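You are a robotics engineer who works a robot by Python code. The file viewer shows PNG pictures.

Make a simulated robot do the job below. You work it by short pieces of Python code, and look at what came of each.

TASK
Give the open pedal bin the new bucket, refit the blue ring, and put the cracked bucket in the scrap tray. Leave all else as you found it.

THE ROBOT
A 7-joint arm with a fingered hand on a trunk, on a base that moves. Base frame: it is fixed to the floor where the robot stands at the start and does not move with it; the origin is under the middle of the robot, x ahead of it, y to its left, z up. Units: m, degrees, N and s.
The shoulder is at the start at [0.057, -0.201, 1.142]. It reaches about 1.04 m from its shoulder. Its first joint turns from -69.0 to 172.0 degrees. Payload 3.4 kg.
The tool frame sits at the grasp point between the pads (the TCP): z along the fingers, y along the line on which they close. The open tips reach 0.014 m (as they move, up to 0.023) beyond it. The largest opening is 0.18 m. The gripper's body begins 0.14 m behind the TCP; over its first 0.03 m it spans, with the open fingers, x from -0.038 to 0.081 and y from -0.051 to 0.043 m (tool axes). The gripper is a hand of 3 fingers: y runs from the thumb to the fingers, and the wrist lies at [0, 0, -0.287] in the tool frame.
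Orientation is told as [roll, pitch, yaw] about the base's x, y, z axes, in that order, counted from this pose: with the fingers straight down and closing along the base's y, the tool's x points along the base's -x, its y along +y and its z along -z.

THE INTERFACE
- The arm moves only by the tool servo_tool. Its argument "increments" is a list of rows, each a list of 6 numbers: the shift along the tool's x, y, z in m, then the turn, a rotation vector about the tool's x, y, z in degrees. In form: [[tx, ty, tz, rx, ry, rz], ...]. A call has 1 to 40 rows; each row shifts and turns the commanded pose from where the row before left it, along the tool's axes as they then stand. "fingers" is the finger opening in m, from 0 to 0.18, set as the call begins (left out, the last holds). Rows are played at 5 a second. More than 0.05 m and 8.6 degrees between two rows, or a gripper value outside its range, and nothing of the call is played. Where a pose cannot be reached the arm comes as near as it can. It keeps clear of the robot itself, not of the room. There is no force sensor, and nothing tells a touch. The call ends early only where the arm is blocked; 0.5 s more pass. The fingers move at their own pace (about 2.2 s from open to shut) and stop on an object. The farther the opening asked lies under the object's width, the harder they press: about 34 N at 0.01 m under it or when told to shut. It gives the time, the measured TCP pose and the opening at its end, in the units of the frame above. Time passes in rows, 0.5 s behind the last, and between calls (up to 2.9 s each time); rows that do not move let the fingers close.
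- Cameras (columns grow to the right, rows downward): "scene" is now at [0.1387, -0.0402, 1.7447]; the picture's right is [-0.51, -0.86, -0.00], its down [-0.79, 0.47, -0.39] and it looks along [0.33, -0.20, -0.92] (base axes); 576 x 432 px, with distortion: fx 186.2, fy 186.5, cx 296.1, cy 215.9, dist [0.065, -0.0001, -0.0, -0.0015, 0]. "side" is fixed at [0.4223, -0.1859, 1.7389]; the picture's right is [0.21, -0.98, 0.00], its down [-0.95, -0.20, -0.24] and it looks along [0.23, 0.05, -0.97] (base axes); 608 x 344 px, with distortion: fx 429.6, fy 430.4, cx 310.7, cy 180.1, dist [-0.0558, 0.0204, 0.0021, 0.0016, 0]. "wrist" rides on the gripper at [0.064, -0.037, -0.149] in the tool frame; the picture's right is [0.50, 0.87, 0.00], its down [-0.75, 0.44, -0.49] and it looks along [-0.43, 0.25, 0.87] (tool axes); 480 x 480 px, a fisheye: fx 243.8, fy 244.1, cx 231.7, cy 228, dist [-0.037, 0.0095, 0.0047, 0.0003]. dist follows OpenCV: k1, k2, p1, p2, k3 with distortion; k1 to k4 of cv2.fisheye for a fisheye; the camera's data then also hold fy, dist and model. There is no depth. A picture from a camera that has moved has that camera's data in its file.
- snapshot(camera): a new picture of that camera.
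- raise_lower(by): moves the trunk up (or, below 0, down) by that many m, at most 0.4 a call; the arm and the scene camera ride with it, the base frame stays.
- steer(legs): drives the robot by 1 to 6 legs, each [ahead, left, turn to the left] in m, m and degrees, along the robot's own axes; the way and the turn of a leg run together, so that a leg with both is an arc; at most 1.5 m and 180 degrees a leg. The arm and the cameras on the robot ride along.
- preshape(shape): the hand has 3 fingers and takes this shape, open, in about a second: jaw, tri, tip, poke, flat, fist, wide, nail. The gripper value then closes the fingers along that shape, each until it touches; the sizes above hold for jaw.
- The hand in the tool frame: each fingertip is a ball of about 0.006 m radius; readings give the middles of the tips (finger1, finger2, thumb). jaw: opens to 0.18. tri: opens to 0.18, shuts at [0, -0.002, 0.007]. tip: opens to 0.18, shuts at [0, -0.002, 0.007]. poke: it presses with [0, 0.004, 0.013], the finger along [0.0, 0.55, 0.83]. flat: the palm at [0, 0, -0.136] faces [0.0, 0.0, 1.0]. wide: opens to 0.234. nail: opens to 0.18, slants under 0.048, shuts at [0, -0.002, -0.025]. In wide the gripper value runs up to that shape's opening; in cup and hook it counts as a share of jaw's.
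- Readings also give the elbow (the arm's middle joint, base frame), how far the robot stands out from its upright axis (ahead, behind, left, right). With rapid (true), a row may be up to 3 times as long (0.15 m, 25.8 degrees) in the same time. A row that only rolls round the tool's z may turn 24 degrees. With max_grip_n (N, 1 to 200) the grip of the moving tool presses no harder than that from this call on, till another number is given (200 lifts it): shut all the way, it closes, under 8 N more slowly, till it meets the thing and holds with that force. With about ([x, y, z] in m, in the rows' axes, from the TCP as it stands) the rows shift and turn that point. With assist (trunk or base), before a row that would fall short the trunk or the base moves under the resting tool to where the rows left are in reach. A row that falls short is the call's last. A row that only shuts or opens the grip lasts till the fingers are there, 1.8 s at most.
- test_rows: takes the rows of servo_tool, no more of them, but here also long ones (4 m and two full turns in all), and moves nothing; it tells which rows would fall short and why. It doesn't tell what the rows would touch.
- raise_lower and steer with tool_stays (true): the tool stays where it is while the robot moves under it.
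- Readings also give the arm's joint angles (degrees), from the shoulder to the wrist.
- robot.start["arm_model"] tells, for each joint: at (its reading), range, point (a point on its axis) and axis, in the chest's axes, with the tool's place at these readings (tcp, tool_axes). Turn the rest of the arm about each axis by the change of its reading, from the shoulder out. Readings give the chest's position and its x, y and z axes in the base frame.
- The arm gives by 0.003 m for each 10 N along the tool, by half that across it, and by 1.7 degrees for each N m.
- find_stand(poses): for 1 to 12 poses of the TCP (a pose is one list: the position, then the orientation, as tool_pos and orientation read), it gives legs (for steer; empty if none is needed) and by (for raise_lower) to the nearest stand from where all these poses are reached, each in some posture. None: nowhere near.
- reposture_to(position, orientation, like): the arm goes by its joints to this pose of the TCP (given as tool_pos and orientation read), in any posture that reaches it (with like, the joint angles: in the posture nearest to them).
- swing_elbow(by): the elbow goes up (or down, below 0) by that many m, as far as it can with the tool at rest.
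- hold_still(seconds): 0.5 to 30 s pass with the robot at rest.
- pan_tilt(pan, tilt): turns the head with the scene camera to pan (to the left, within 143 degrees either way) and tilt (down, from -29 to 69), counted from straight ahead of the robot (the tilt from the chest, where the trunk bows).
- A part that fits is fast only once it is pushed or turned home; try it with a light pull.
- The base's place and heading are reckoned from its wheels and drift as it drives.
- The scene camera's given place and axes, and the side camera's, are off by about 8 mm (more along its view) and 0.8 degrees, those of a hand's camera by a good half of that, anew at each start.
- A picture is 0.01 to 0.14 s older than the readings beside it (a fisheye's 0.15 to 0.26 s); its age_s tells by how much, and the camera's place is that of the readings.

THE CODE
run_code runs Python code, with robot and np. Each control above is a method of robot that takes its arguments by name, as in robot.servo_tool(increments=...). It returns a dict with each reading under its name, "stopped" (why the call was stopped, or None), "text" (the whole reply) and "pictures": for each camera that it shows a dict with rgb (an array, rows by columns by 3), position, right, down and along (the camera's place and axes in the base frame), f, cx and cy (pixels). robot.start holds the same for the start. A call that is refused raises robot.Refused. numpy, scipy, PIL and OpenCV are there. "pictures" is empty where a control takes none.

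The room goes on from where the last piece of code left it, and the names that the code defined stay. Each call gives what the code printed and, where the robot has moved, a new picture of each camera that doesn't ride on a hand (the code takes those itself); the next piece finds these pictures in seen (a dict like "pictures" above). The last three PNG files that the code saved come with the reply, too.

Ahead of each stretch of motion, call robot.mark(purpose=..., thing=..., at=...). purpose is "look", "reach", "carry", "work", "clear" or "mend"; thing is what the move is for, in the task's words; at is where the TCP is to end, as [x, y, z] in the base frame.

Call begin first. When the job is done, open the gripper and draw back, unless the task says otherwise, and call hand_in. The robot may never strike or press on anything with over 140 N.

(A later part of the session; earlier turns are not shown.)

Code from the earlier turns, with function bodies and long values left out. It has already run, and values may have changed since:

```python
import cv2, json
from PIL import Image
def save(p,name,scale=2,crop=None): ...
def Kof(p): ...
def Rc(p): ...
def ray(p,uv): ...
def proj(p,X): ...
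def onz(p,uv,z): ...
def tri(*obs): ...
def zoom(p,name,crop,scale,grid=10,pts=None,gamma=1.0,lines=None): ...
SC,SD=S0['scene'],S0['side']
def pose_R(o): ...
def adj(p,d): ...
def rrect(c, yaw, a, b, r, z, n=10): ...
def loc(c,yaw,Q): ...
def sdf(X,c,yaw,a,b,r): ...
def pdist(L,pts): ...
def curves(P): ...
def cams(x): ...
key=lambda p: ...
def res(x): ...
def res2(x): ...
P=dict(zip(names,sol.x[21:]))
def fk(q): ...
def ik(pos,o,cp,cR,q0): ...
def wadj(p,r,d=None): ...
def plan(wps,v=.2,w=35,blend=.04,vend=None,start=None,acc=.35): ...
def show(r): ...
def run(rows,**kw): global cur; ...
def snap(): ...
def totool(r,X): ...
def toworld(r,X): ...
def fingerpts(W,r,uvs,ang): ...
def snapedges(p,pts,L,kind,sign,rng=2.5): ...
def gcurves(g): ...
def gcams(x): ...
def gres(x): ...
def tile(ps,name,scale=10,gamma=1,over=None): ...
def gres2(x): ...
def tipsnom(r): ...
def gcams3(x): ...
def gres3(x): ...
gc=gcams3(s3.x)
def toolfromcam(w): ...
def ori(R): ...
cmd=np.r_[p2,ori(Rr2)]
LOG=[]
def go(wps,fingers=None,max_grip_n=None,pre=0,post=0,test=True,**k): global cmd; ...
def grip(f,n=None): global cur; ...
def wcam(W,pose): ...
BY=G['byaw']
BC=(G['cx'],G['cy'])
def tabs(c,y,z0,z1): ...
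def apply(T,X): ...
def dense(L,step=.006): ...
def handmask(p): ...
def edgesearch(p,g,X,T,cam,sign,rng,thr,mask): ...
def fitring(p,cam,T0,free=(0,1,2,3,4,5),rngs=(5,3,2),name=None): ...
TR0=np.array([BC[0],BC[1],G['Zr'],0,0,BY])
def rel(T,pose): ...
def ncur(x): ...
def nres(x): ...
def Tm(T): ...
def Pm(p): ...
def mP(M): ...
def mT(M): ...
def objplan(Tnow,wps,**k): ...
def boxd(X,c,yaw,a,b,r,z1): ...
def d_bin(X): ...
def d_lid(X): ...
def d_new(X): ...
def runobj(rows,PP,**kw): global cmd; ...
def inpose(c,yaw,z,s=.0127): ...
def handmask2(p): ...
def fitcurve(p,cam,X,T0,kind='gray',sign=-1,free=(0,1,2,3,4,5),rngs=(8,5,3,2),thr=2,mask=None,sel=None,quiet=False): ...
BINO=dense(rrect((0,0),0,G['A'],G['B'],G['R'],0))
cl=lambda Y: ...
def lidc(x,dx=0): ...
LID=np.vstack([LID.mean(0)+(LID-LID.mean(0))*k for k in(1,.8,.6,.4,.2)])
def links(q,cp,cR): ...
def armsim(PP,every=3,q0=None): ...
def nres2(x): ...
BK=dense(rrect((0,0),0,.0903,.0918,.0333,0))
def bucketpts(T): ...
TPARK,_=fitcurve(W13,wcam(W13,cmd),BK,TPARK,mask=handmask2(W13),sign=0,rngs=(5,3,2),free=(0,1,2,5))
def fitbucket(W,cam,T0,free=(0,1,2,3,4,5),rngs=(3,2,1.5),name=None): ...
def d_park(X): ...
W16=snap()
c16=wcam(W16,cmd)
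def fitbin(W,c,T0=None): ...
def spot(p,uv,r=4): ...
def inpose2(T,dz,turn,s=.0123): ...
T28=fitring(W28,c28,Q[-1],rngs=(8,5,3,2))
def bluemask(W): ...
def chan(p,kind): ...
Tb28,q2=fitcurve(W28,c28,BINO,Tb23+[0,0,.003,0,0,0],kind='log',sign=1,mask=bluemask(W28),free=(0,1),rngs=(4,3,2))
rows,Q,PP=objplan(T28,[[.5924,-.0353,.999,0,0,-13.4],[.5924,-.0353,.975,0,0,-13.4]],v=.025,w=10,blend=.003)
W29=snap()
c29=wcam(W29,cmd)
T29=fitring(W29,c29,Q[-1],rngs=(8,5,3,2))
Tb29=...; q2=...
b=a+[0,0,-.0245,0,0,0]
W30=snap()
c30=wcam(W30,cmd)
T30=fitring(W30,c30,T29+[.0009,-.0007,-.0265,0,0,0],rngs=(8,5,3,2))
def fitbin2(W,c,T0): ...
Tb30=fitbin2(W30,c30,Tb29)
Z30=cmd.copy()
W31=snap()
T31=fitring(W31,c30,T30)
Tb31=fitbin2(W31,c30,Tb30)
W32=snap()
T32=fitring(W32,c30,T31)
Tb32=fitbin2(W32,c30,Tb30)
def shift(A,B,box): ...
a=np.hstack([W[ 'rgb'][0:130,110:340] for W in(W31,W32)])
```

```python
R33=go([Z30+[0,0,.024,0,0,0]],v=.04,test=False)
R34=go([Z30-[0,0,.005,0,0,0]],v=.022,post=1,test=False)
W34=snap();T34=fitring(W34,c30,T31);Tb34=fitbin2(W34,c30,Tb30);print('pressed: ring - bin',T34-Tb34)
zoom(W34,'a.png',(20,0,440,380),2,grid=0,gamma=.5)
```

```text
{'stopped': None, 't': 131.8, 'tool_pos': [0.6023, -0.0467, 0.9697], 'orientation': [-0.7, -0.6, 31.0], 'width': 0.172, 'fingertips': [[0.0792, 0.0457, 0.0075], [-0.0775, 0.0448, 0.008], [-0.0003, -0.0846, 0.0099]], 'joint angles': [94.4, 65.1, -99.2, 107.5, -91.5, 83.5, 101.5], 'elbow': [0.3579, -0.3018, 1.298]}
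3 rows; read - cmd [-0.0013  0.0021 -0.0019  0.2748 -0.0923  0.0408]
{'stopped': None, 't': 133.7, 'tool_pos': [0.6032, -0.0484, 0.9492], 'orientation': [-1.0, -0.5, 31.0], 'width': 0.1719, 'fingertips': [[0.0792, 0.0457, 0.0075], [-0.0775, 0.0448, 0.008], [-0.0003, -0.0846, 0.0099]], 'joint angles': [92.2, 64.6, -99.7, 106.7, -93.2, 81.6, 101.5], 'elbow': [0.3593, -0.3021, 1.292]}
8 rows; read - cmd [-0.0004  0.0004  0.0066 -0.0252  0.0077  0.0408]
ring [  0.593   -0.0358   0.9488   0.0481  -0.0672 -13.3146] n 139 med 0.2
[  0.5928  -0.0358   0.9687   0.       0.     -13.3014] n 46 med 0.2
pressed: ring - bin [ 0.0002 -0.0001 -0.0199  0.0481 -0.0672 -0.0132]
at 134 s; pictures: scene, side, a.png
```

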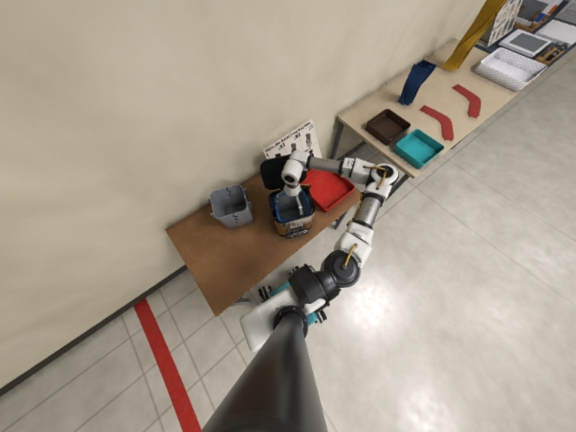

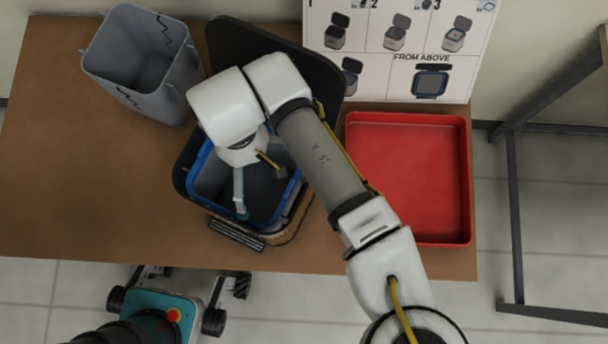

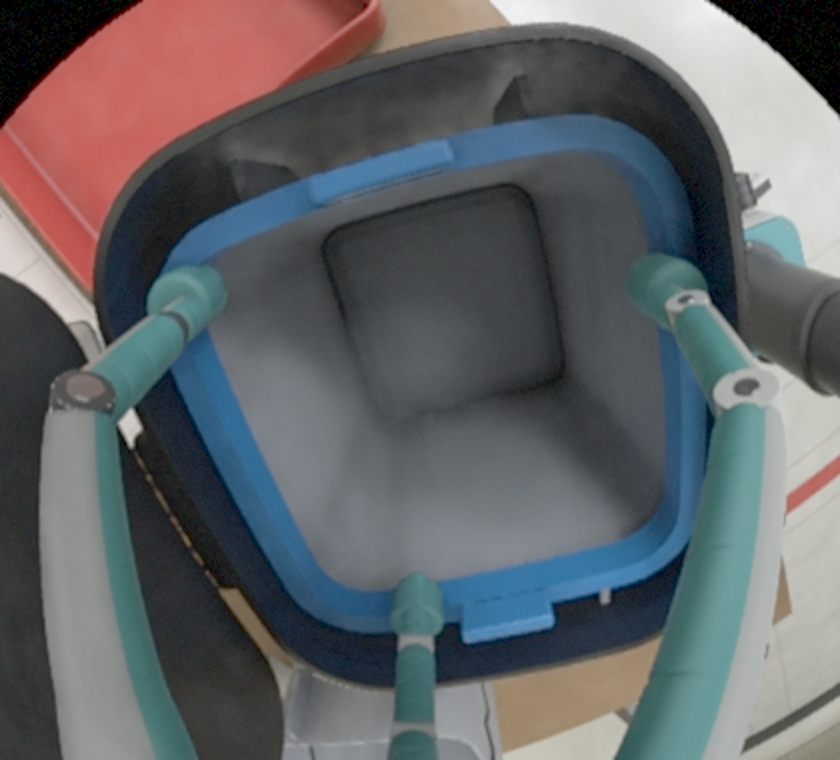

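```python
robot.mark(purpose='clear',thing='blue ring',at=[float(cmd[0]),float(cmd[1]),1.03])
cur=robot.servo_tool(increments=[[0.]*6]*3,fingers=.13);show(cur)
W35=snap();c=wcam(W35,cmd);T35=fitring(W35,c,T34,rngs=(10,6,3,2));Tb35=fitbin2(W35,c,Tb34);print('released: ring - bin',T35-Tb35)
y=TPARK[5]+45;GP2=np.r_[(TPARK[:3]-pose_R([0,0,y])@[.002,.012,0])[:2],.903,0,0,y];print(GP2)
wps=[np.r_[cmd[:2],1.035,0,0,cmd[5]],np.r_[loc(BC,BY,[.01,.24,1.035]),0,0,33],np.r_[GP2[:2],1.02,GP2[3:]],GP2]
rows,Q=plan(wps,start=list(cmd),v=.18,blend=[.04,.08,.05]);armsim(Q,4)
print(min(np.linalg.norm((np.array([[.064,.037,.013],[-.064,.037,.013],[0,-.074,.013],[0,-.075,-.06],[.081,-.047,-.14]])@pose_R(q[3:]).T+q[:3])[:,None]-LID,axis=2).min() for q in Q))
if cur['width']<.145:
    robot.mark(purpose='reach',thing='cracked bucket',at=[float(x) for x in GP2[:3]])
    R36=go(wps,v=.18,blend=[.04,.08,.05])
    W36=snap();c36=wcam(W36,cmd);T36=fitbucket(W36,c36,TPARK-[0,0,.002,0,0,0],rngs=(4,3,2),name='a.png');print(rel(T36,cmd)[0])
```

```text
{'stopped': None, 't': 136.0, 'tool_pos': [0.6022, -0.0478, 0.9398], 'orientation': [-0.7, -0.6, 30.9], 'width': 0.13, 'fingertips': [[0.061, 0.036, 0.0071], [-0.0612, 0.036, 0.0072], [0.0, -0.0707, 0.0081]], 'joint angles': [91.6, 64.8, -100.0, 106.9, -93.6, 80.6, 101.5], 'elbow': [0.3578, -0.2997, 1.2892]}
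ring [  0.594   -0.0363   0.952   -0.2131  -0.1364 -13.5945] n 141 med 0.2
[  0.5926  -0.0359   0.9714   0.       0.     -13.4251] n 48 med 0.19
released: ring - bin [ 0.0014 -0.0005 -0.0194 -0.2131 -0.1364 -0.1693]
[ 0.812   0.2539  0.903   0.      0.     35.0851]
0 [ 0.6036 -0.0488  0.9426] [  91.   65. -100.  106.  -93.   81.  101.] [ 0.36 -0.3   1.29] lid 0.109 at 19
4 [ 0.6087 -0.0259  1.0327] [ 99.  62. -96. 105. -86.  90. 102.] [ 0.37 -0.29  1.32] lid 0.140 at 29
8 [0.6387 0.1078 1.035 ] [ 98.  43. -95.  99. -85.  89. 114.] [ 0.47 -0.21  1.33] lid 0.143 at 29
12 [0.714  0.2159 1.0295] [ 96.  23. -95.  77. -84.  88. 110.] [ 0.53 -0.09  1.32] lid 0.177 at 14
16 [0.8119 0.2539 0.9718] [ 91.   8. -97.  45. -86.  85.  92.] [0.55 0.01 1.29] lid 0.138 at 12
20 [0.812  0.2539 0.903 ] [ 85.   7. -98.  42. -87.  80.  91.] [0.55 0.02 1.25] lid 0.102 at 12
0.03500540697063727
{'stopped': None, 't': 140.5, 'tool_pos': [0.811, 0.2542, 0.9022], 'orientation': [0.3, 0.2, 34.9], 'width': 0.1303, 'fingertips': [[0.061, 0.036, 0.0071], [-0.0612, 0.036, 0.0072], [0.0, -0.0719, 0.0083]], 'joint angles': [84.7, 7.0, -97.0, 43.7, -88.6, 80.4, 92.2], 'elbow': [0.5511, 0.017, 1.2526]}
20 rows; read - cmd [-0.001   0.0003 -0.0008  0.3     0.2    -0.1851]
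bucket [ 0.8051  0.2633  0.9335  0.1095  0.4573 -9.965 ] n 109 med 0.2
[ 0.0003  0.0117 -0.0305]
at 141 s; pictures: scene, side, a.png
```

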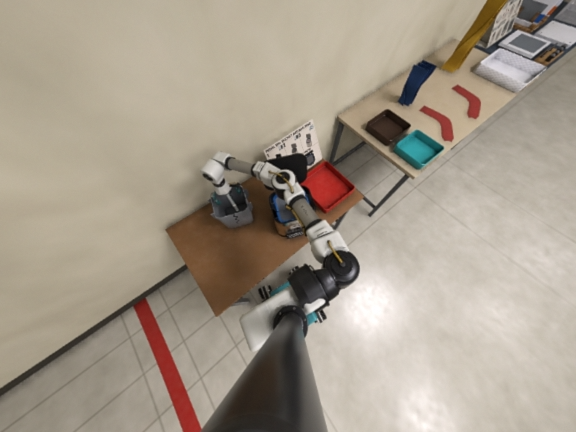

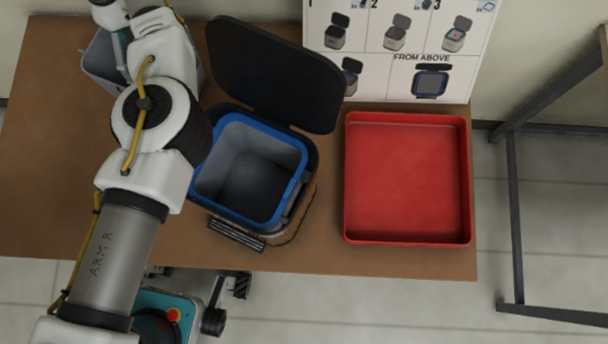

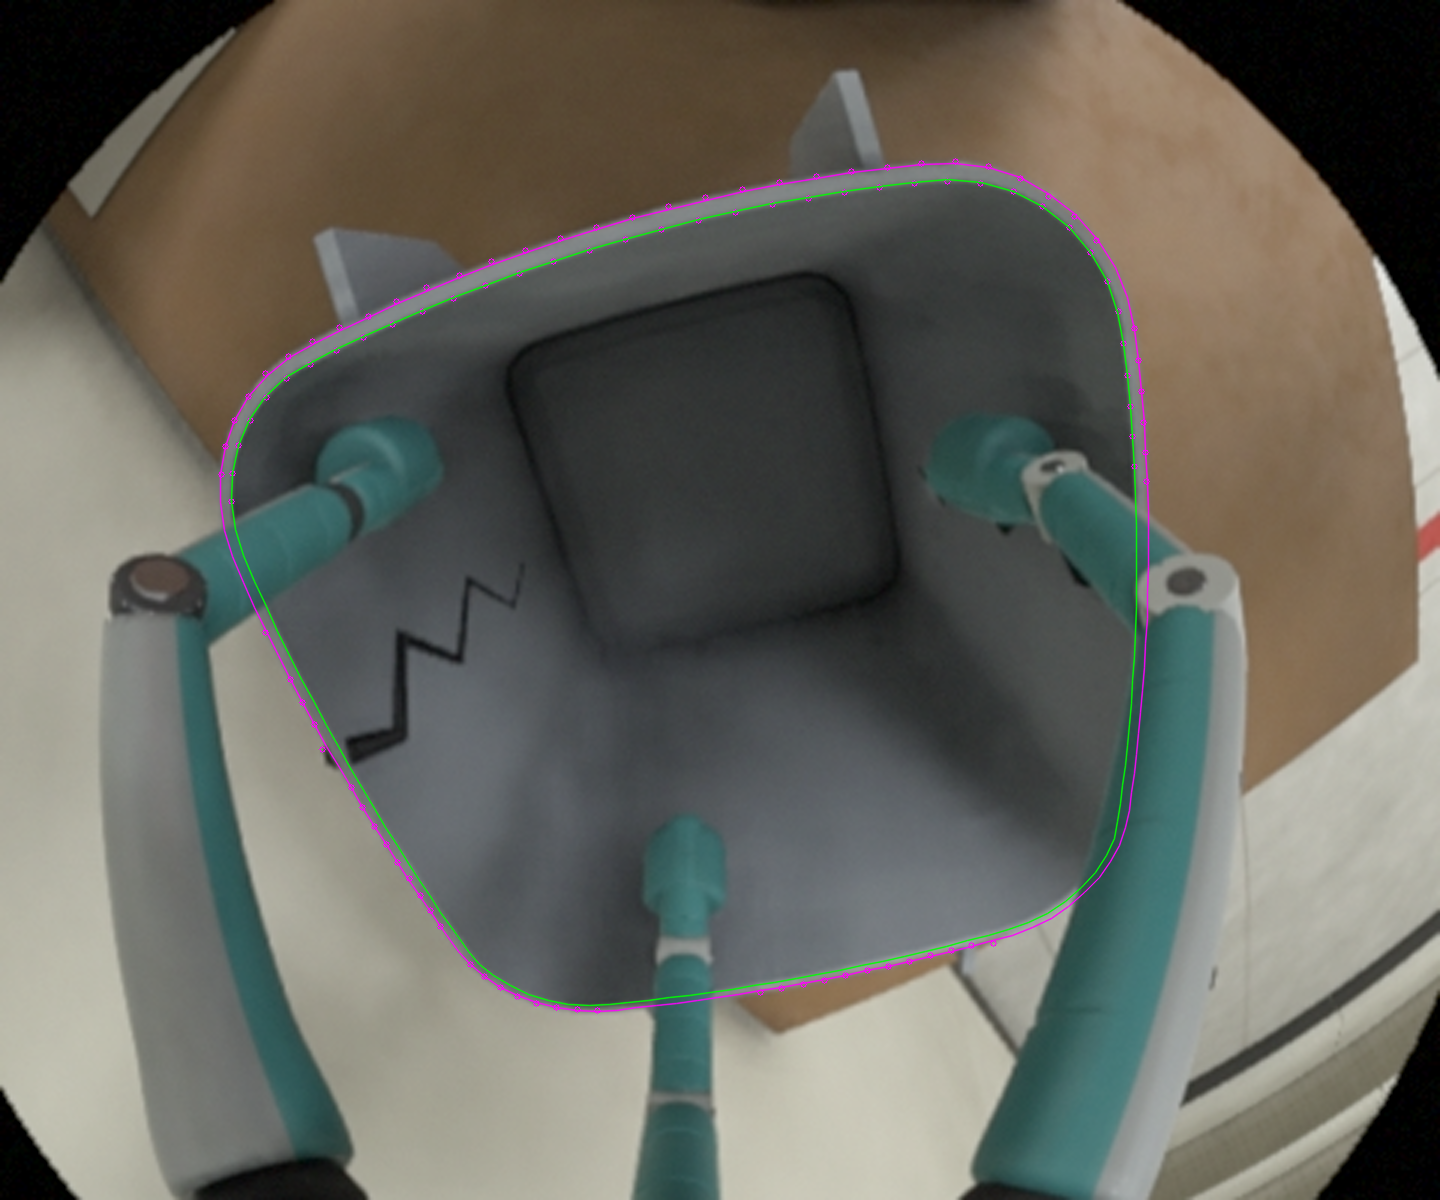

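```python
SD36=seen['side']
R37=grip(.205)
W37=snap();c37=wcam(W37,cmd);T37=fitbucket(W37,c37,T36,rngs=(4,3,2));print(rel(T37,cmd)[0])
TRAY=dense(rrect((0,0),0,P['ta'],P['tb'],P['tr'],0),.012)
P16=[c for c,e in LOG if abs(c[2]-1.081)<.002][0]
TT=np.array([P['tx'],P['ty'],P['Zy'],0,0,P['tyaw']])
a=np.hstack([SD['rgb'][95:255,185:325],SD36['rgb'][95:255,185:325]]);Image.fromarray(cv2.resize((255*(a/255.)**.6).astype(np.uint8),None,fx=6,fy=6,interpolation=cv2.INTER_CUBIC)).save('a.png')
zoom(W16,'b.png',(20,0,260,140),5,grid=0,lines=[proj(c16,apply(TT,cl(TRAY)))])
H=T37.copy();H[3:5]=0
wps=[[H[0]-.01,H[1]+.01,1.1,0,0,H[5]],list(loc(BC,BY,[-.015,.31,1.225]))+[0,0,-13],list(loc(BC,BY,[-.025,-.30,1.225]))+[0,0,-13],[.688,-.372,1.13,0,0,0],[.688,-.372,.9365,0,0,0]]
rows,Q,PP=objplan(H,wps,v=.21,blend=[.08,.08,.07,.06],acc=.25,vend=.005);print(len(rows),np.abs(np.array(rows)).max(0))
armsim(PP,5)
for q in Q[::2]:
    X=bucketpts(q)-[0,0,.005];print(q[[0,1,2,5]],round(np.linalg.norm(X[:,None]-LID,axis=2).min(),3),round(d_bin(X),3),round(np.linalg.norm(X[:,None]-apply(TT,TRAY),axis=2).min(),3))
print(robot.test_rows(increments=rows[:40])['text'])
```

```text
{'stopped': None, 't': 145.7, 'tool_pos': [0.8111, 0.2536, 0.9012], 'orientation': [0.2, 0.2, 34.9], 'width': 0.1628, 'fingertips': [[0.0806, 0.0471, 0.0047], [-0.0815, 0.0464, 0.0043], [0.0005, -0.0929, 0.0055]], 'joint angles': [84.7, 7.0, -97.0, 43.8, -88.6, 80.3, 92.3], 'elbow': [0.5454, 0.0184, 1.2501]}
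read - cmd [-0.0009 -0.0003 -0.0018  0.2     0.2    -0.1851]
bucket [  0.8061   0.2627   0.9356   0.9161   0.9352 -10.3014] n 94 med 0.37
[-0.0002  0.0106 -0.0326]
37 [0.0355 0.0356 0.0404 0.     0.     2.3407]
0 [0.812  0.2539 0.903 ] [ 85.   7. -97.  44. -89.  80.  91.] [0.55 0.02 1.25] lid 0.101 at 12
5 [0.7977 0.2616 1.0366] [ 95.  10. -94.  51. -85.  90.  96.] [0.55 0.   1.32] lid 0.181 at 11
10 [0.6631 0.2393 1.1813] [107.  22. -87.  81. -77. 100. 118.] [ 0.52 -0.08  1.4 ] lid 0.284 at 29
15 [0.6008 0.0448 1.1924] [108.  51. -85. 101. -76. 106. 110.] [ 0.42 -0.25  1.38] lid 0.235 at 29
20 [ 0.5499 -0.156   1.1924] [109.  78. -84. 102. -80. 113.  84.] [ 0.28 -0.33  1.34] lid 0.242 at 29
25 [ 0.5507 -0.3403  1.1701] [109.  86. -85.  82. -92. 113.  50.] [ 0.22 -0.35  1.32] lid 0.283 at 29
30 [ 0.6943 -0.3793  1.0538] [ 96.  67. -90.  50. -91.  95.  27.] [ 0.35 -0.31  1.31] lid 0.204 at 29
35 [ 0.6954 -0.3796  0.9176] [ 82.  66. -92.  48. -86.  80.  26.] [ 0.35 -0.3   1.27] lid 0.193 at 27
37 [ 0.6954 -0.3796  0.9039] [ 80.  65. -92.  47. -85.  78.  26.] [ 0.35 -0.3   1.26] lid 0.193 at 26
[  0.8061   0.2627   0.9356 -10.3014] 0.135 0.108 0.348
[  0.8044   0.2643   0.9628 -10.3014] 0.122 0.108 0.355
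[  0.8002   0.2683   1.0287 -10.3069] 0.107 0.11 0.379
[  0.7745   0.2716   1.1066 -10.7148] 0.107 0.109 0.396
[  0.7184   0.2716   1.1666 -11.7402] 0.095 0.119 0.419
[  0.6576   0.2483   1.2139 -12.7604] 0.098 0.089 0.429
[  0.6259   0.1743   1.225  -13.    ] 0.049 0.039 0.38
[  0.6055   0.094    1.225  -13.    ] 0.039 0.039 0.325
[  0.5852   0.0137   1.225  -13.    ] 0.041 0.039 0.279
[  0.5648  -0.0666   1.225  -13.    ] 0.042 0.039 0.249
[  0.5444  -0.147    1.225  -13.    ] 0.043 0.039 0.239
[  0.5241  -0.2273   1.225  -13.    ] 0.052 0.039 0.239
[  0.5189  -0.3071   1.2179 -12.023 ] 0.095 0.082 0.232
[ 0.5781 -0.342   1.1856 -7.6127] 0.073 0.097 0.199
[ 0.6456 -0.3604  1.1511 -2.9405] 0.063 0.109 0.165
[ 0.6869 -0.3717  1.0864 -0.0762] 0.078 0.094 0.111
[ 0.688  -0.372   1.0144  0.    ] 0.089 0.093 0.055
[ 0.688  -0.372   0.9657  0.    ] 0.106 0.093 0.047
[ 0.688  -0.372   0.9405  0.    ] 0.12 0.093 0.047
every row is in reach
fingertips at the last pose, as now bent (base frame): [[0.605, -0.404, 0.897], [0.718, -0.289, 0.897], [0.76, -0.445, 0.896]]
at 148 s; pictures: scene, side, a.png, b.png
```

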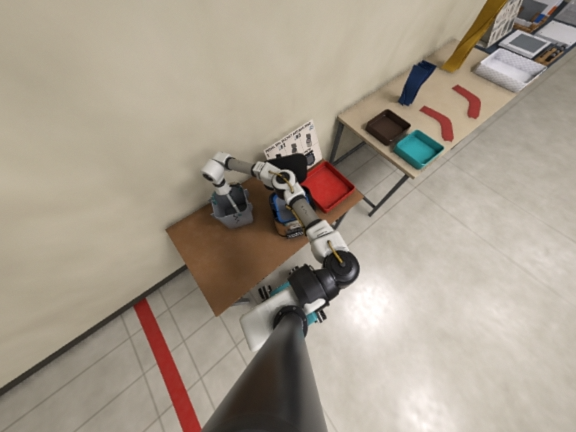

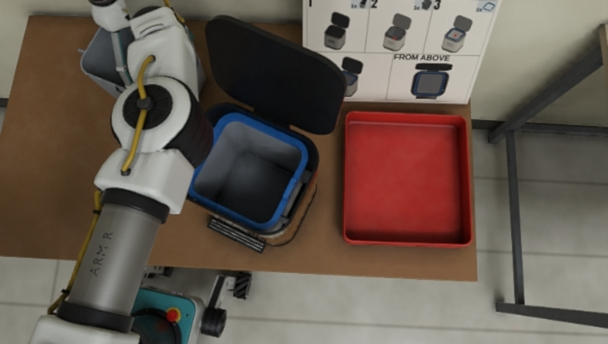

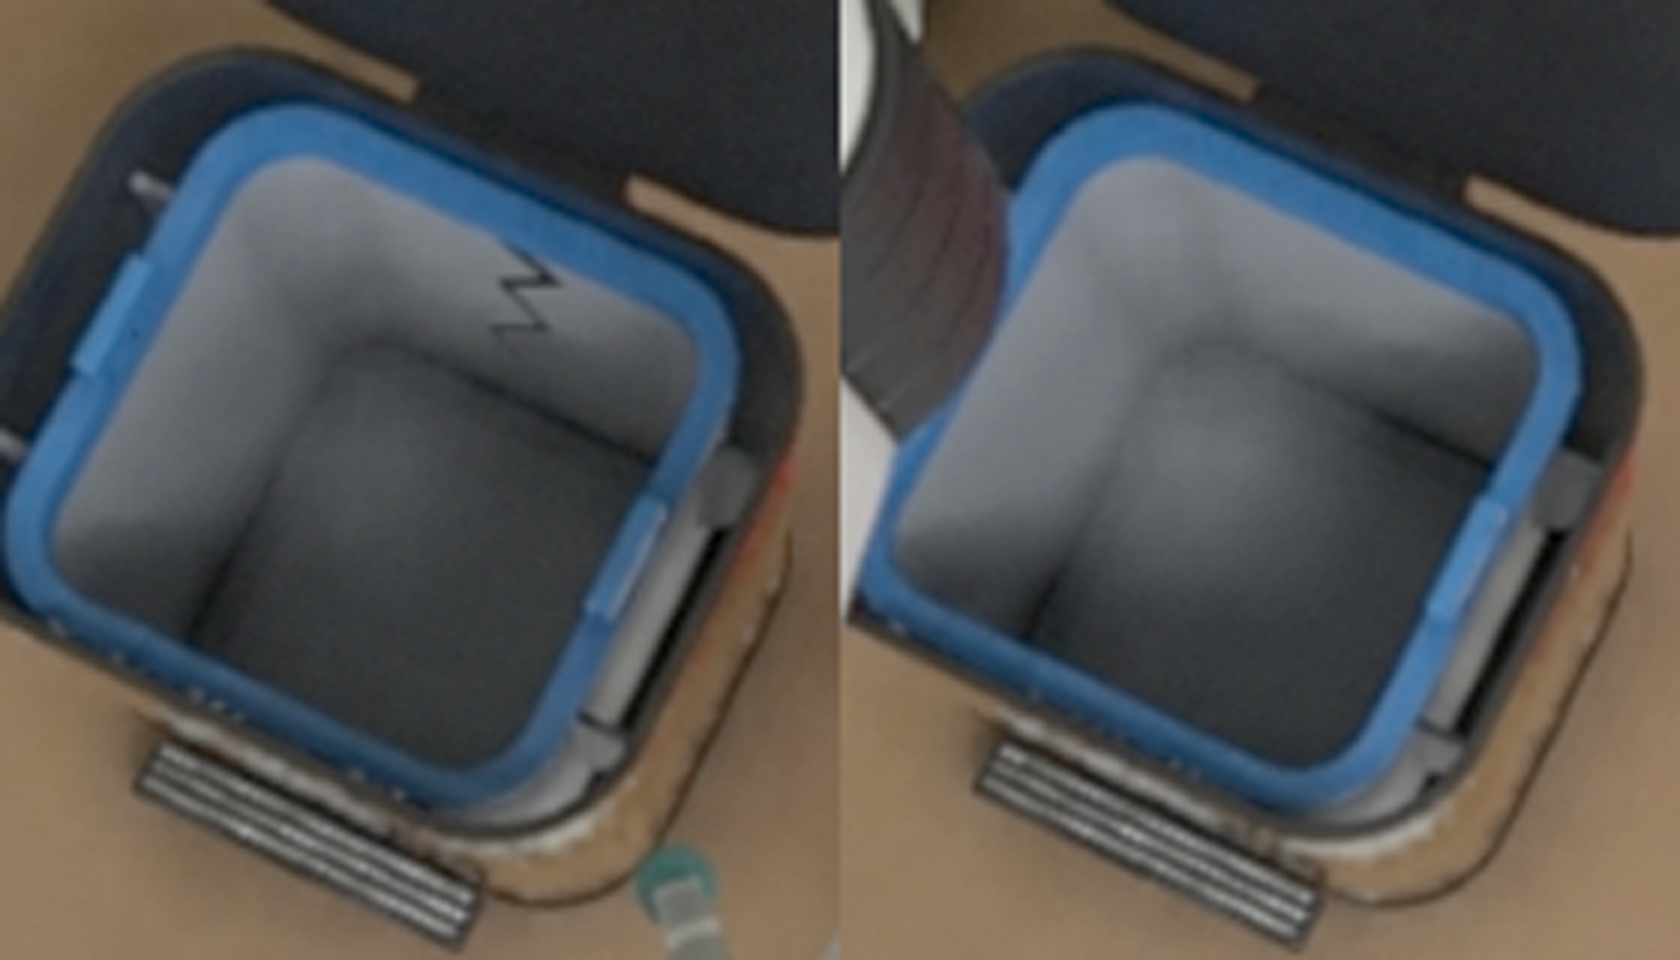

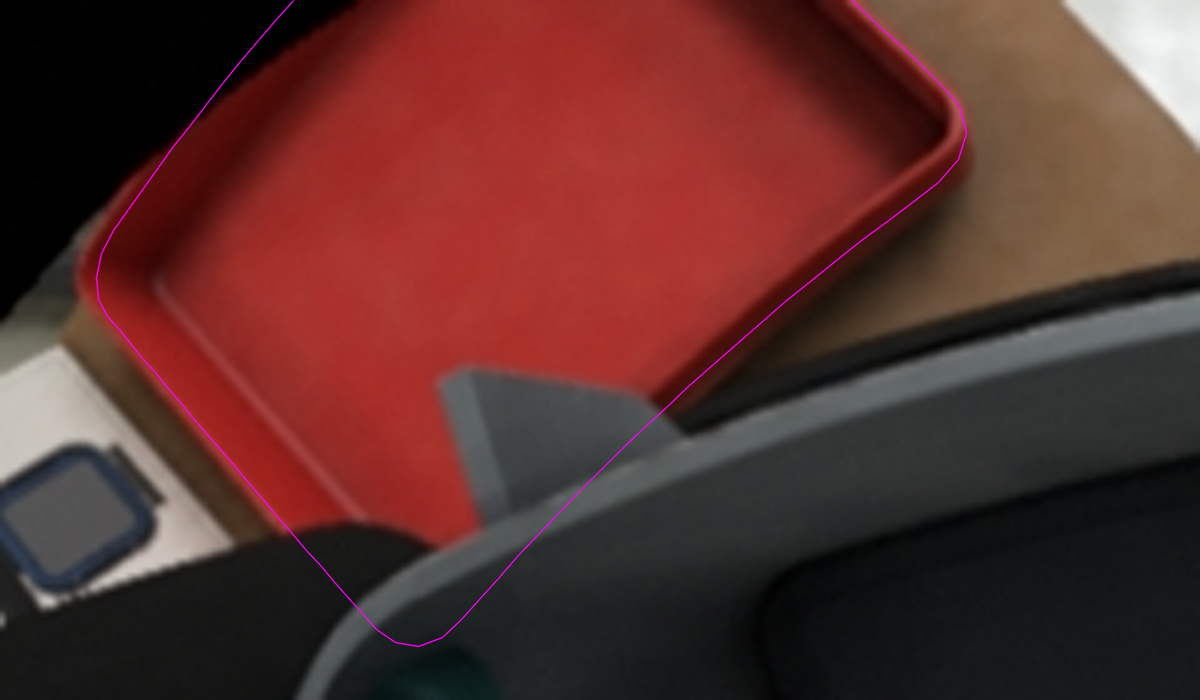

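```python
wps[-1]=[.692,-.372,.9375,0,0,0];wps[-2]=[.692,-.372,1.13,0,0,0]
rows,Q,PP=objplan(H,wps,v=.21,blend=[.08,.08,.07,.06],acc=.25,vend=.005)
robot.mark(purpose='carry',thing='cracked bucket',at=[float(x) for x in PP[-1][:3]])
R38=runobj(rows+[[0.]*6],PP)
W38=snap();c38=wcam(W38,cmd);T38=fitbucket(W38,c38,Q[-1],rngs=(4,3,2));print(rel(T38,cmd)[0])
zoom(W38,'a.png',(0,0,480,480),2,grid=0,gamma=.8)
```

```text
{'stopped': None, 't': 157.2, 'tool_pos': [0.7, -0.3781, 0.9046], 'orientation': [-0.1, -0.1, 45.3], 'width': 0.1632, 'fingertips': [[0.0817, 0.0468, 0.0052], [-0.0818, 0.0476, 0.0048], [-0.0001, -0.0919, 0.0061]], 'joint angles': [96.6, 63.8, -121.5, 49.7, -70.6, 71.6, 26.9], 'elbow': [0.3595, -0.3002, 1.2983]}
38 rows; read - cmd [ 0.0006  0.0015 -0.0003 -0.1    -0.1    -0.0865]
bucket [ 0.6924 -0.3712  0.9373  0.6179  2.1028  0.1296] n 97 med 0.41
[-0.001   0.0109 -0.0323]
at 158 s; pictures: scene, side, a.png
```

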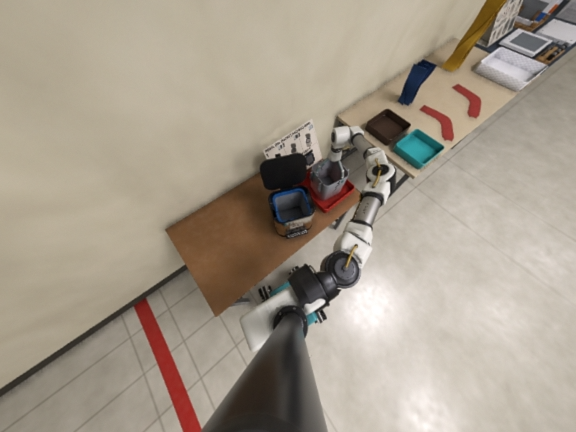

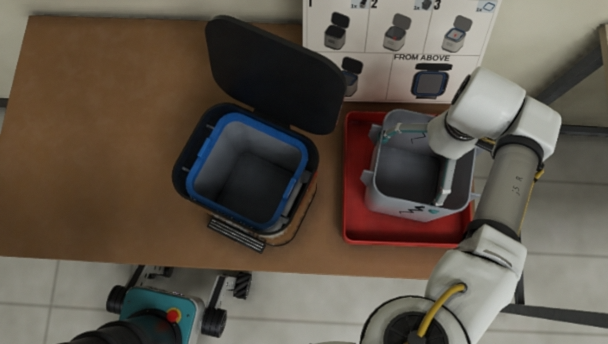

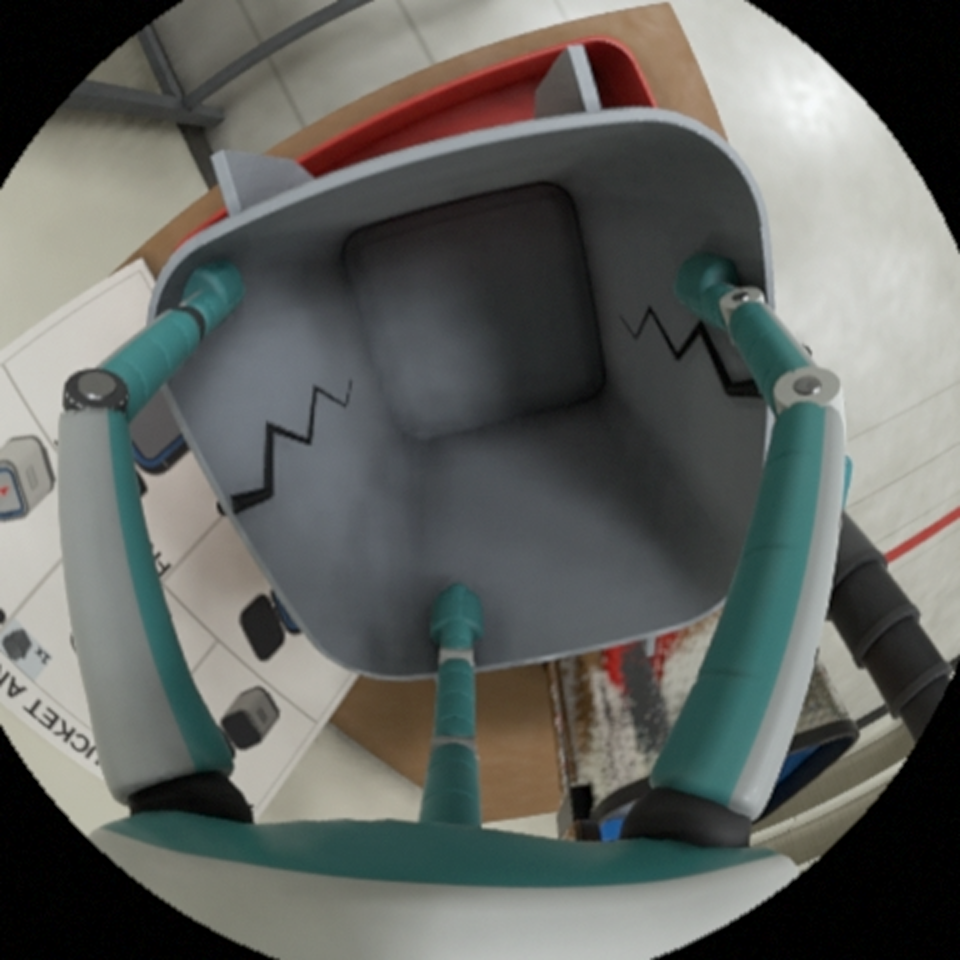

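```python
R39=go([cmd-[0,0,.003,0,0,0]],v=.015,post=1,test=False)
if R39['tool_pos'][2]-cmd[2]>.001:
    robot.mark(purpose='clear',thing='cracked bucket',at=[0.52,-0.40,1.08])
    R40=go([np.r_[cmd[:2],1.04,cmd[3:]],[.52,-.40,1.08,0,0,35]],fingers=.13,pre=3,v=.18,blend=.05)
    W40=snap();zoom(W40,'a.png',(0,0,480,480),2,grid=0,gamma=.8)
```

```text
{'stopped': None, 't': 160.4, 'tool_pos': [0.6999, -0.3783, 0.9046], 'orientation': [-0.2, 0.0, 45.4], 'width': 0.1633, 'fingertips': [[0.0817, 0.0478, 0.0045], [-0.0818, 0.0476, 0.0048], [-0.0001, -0.0919, 0.0061]], 'joint angles': [96.3, 63.7, -121.4, 49.3, -70.4, 71.6, 26.5], 'elbow': [0.3609, -0.3019, 1.2973]}
3 rows; read - cmd [ 0.0005  0.0013  0.0027 -0.2     0.      0.0135]
{'stopped': None, 't': 164.4, 'tool_pos': [0.5183, -0.4025, 1.0787], 'orientation': [0.0, -0.3, 34.8], 'width': 0.1297, 'fingertips': [[0.0608, 0.0364, 0.0075], [-0.0622, 0.0356, 0.0076], [0.0006, -0.0719, 0.0072]], 'joint angles': [127.5, 94.7, -111.5, 82.4, -95.1, 104.3, 42.7], 'elbow': [0.1729, -0.3541, 1.2828]}
15 rows; read - cmd [-0.0017 -0.0025 -0.0013  0.     -0.3    -0.2   ]
at 164 s; pictures: scene, side, a.png
```

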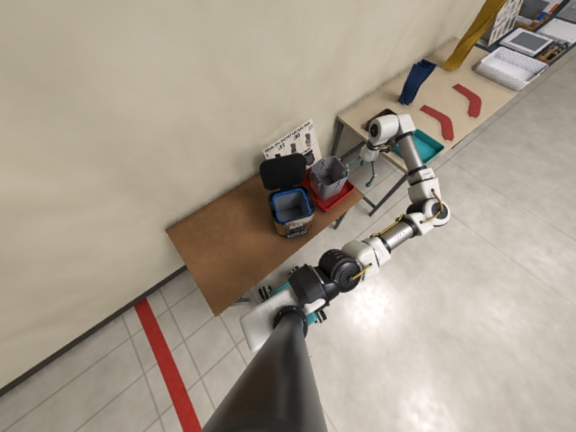

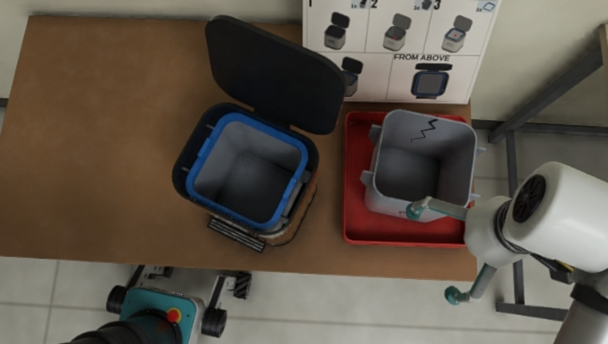

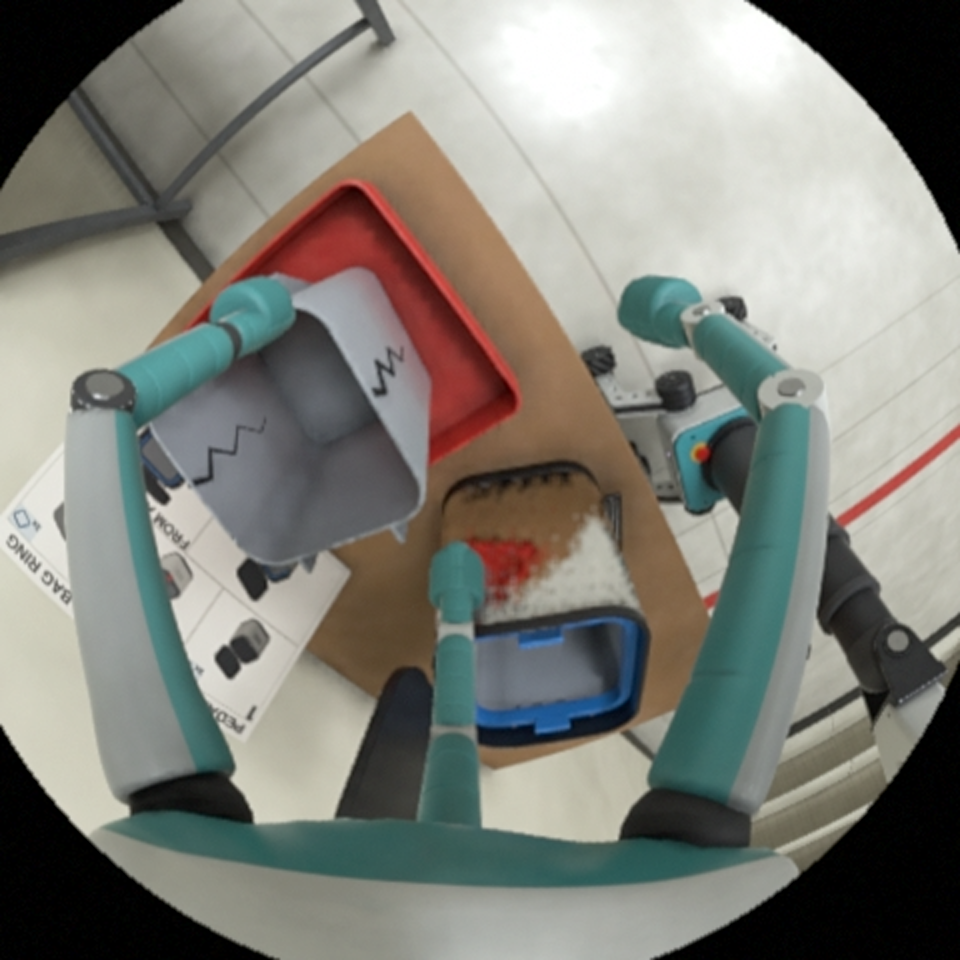

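```python
SE=seen['side']
Ta=fitring(SD,gc['SD'],TR0,free=(0,1,5));Tz=fitring(SE,gc['SD'],TR0,free=(0,1,5));print('ring now - start',Tz-Ta)
for nm,box in dict(pedal=(205,216,266,254),lid=(204,12,262,60),tray=(340,108,366,135),poster=(330,5,470,60),ringL=(186,112,236,185),tabR=(280,175,298,200)).items():
    print(nm,shift(SD,SE,box))
a=np.hstack([SD['rgb'][0:270,160:490],SE['rgb'][0:270,160:490]]);Image.fromarray(cv2.resize((255*(a/255.)**.65).astype(np.uint8),None,fx=3,fy=3,interpolation=cv2.INTER_CUBIC)).save('a.png')
```

```text
ring [  0.5936  -0.0344   0.951    0.       0.     -13.4526] n 138 med 0.2
ring [  0.5938  -0.0348   0.951    0.       0.     -13.6588] n 138 med 0.2
ring now - start [ 0.0002 -0.0004  0.      0.      0.     -0.2061]
pedal [-0.2927 -0.0734]
lid [0.0745 0.0887]
Traceback (most recent call last):
  File "code61", line 5, in <module>
    print(nm,shift(SD,SE,box))
             ~~~~~^^^^^^^^^^^
  File "code55", line 9, in shift
    M=np.eye(2,3,dtype=np.float32);_,M=cv2.findTransformECC(a,b,M,cv2.MOTION_TRANSLATION,(3,100,1e-6),None,1);return M[:,2]
                                       ~~~~~~~~~~~~~~~~~~~~^^^^^^^^^^^^^^^^^^^^^^^^^^^^^^^^^^^^^^^^^^^^^^^^^^
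cv2.error: OpenCV(4.12.0) /io/opencv/modules/video/src/ecc.cpp:589: error: (-7:Iterations do not converge) The algorithm stopped before its convergence. The correlation is going to be minimized. Images may be uncorrelated or non-overlapped in function 'findTransformECC'
at 164 s; pictures: none, as the robot has not moved
```

```python
a=np.hstack([SD['rgb'][0:270,160:490],SE['rgb'][0:270,160:490]]);Image.fromarray(cv2.resize((255*(a/255.)**.65).astype(np.uint8),None,fx=3,fy=3,interpolation=cv2.INTER_CUBIC)).save('a.png')
for nm,p in(('start',SD),('now',SE)):
    red=(p['rgb'][...,0].astype(int)>2.2*p['rgb'][...,1])&(p['rgb'][...,0]>60)
    print(nm,'tray left edge',[int(np.argmax(red[v,330:400]))+330 for v in(130,170,210)],'top edge',[int(np.argmax(red[100:140,u]))+100 for u in(355,365,375)])
```

```text
start tray left edge [345, 344, 343] top edge [110, 110, 111]
now tray left edge [345, 344, 343] top edge [111, 138, 112]
at 164 s; pictures: a.png
```

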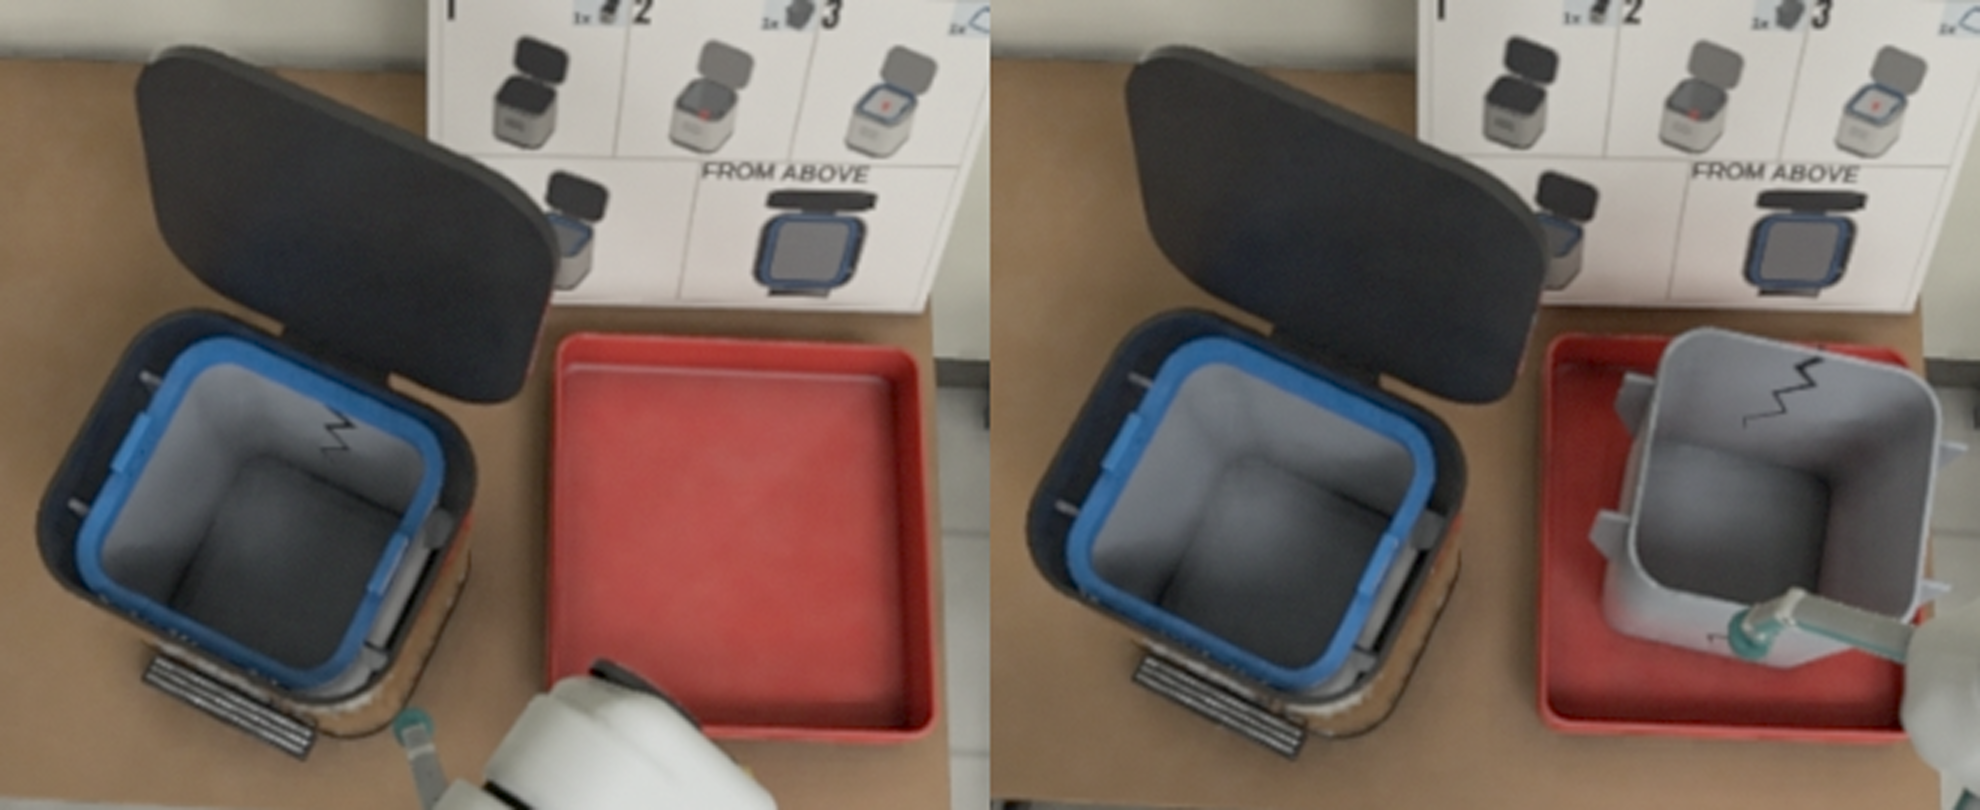

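Request:
hand_in()

```text
Handed in.
```

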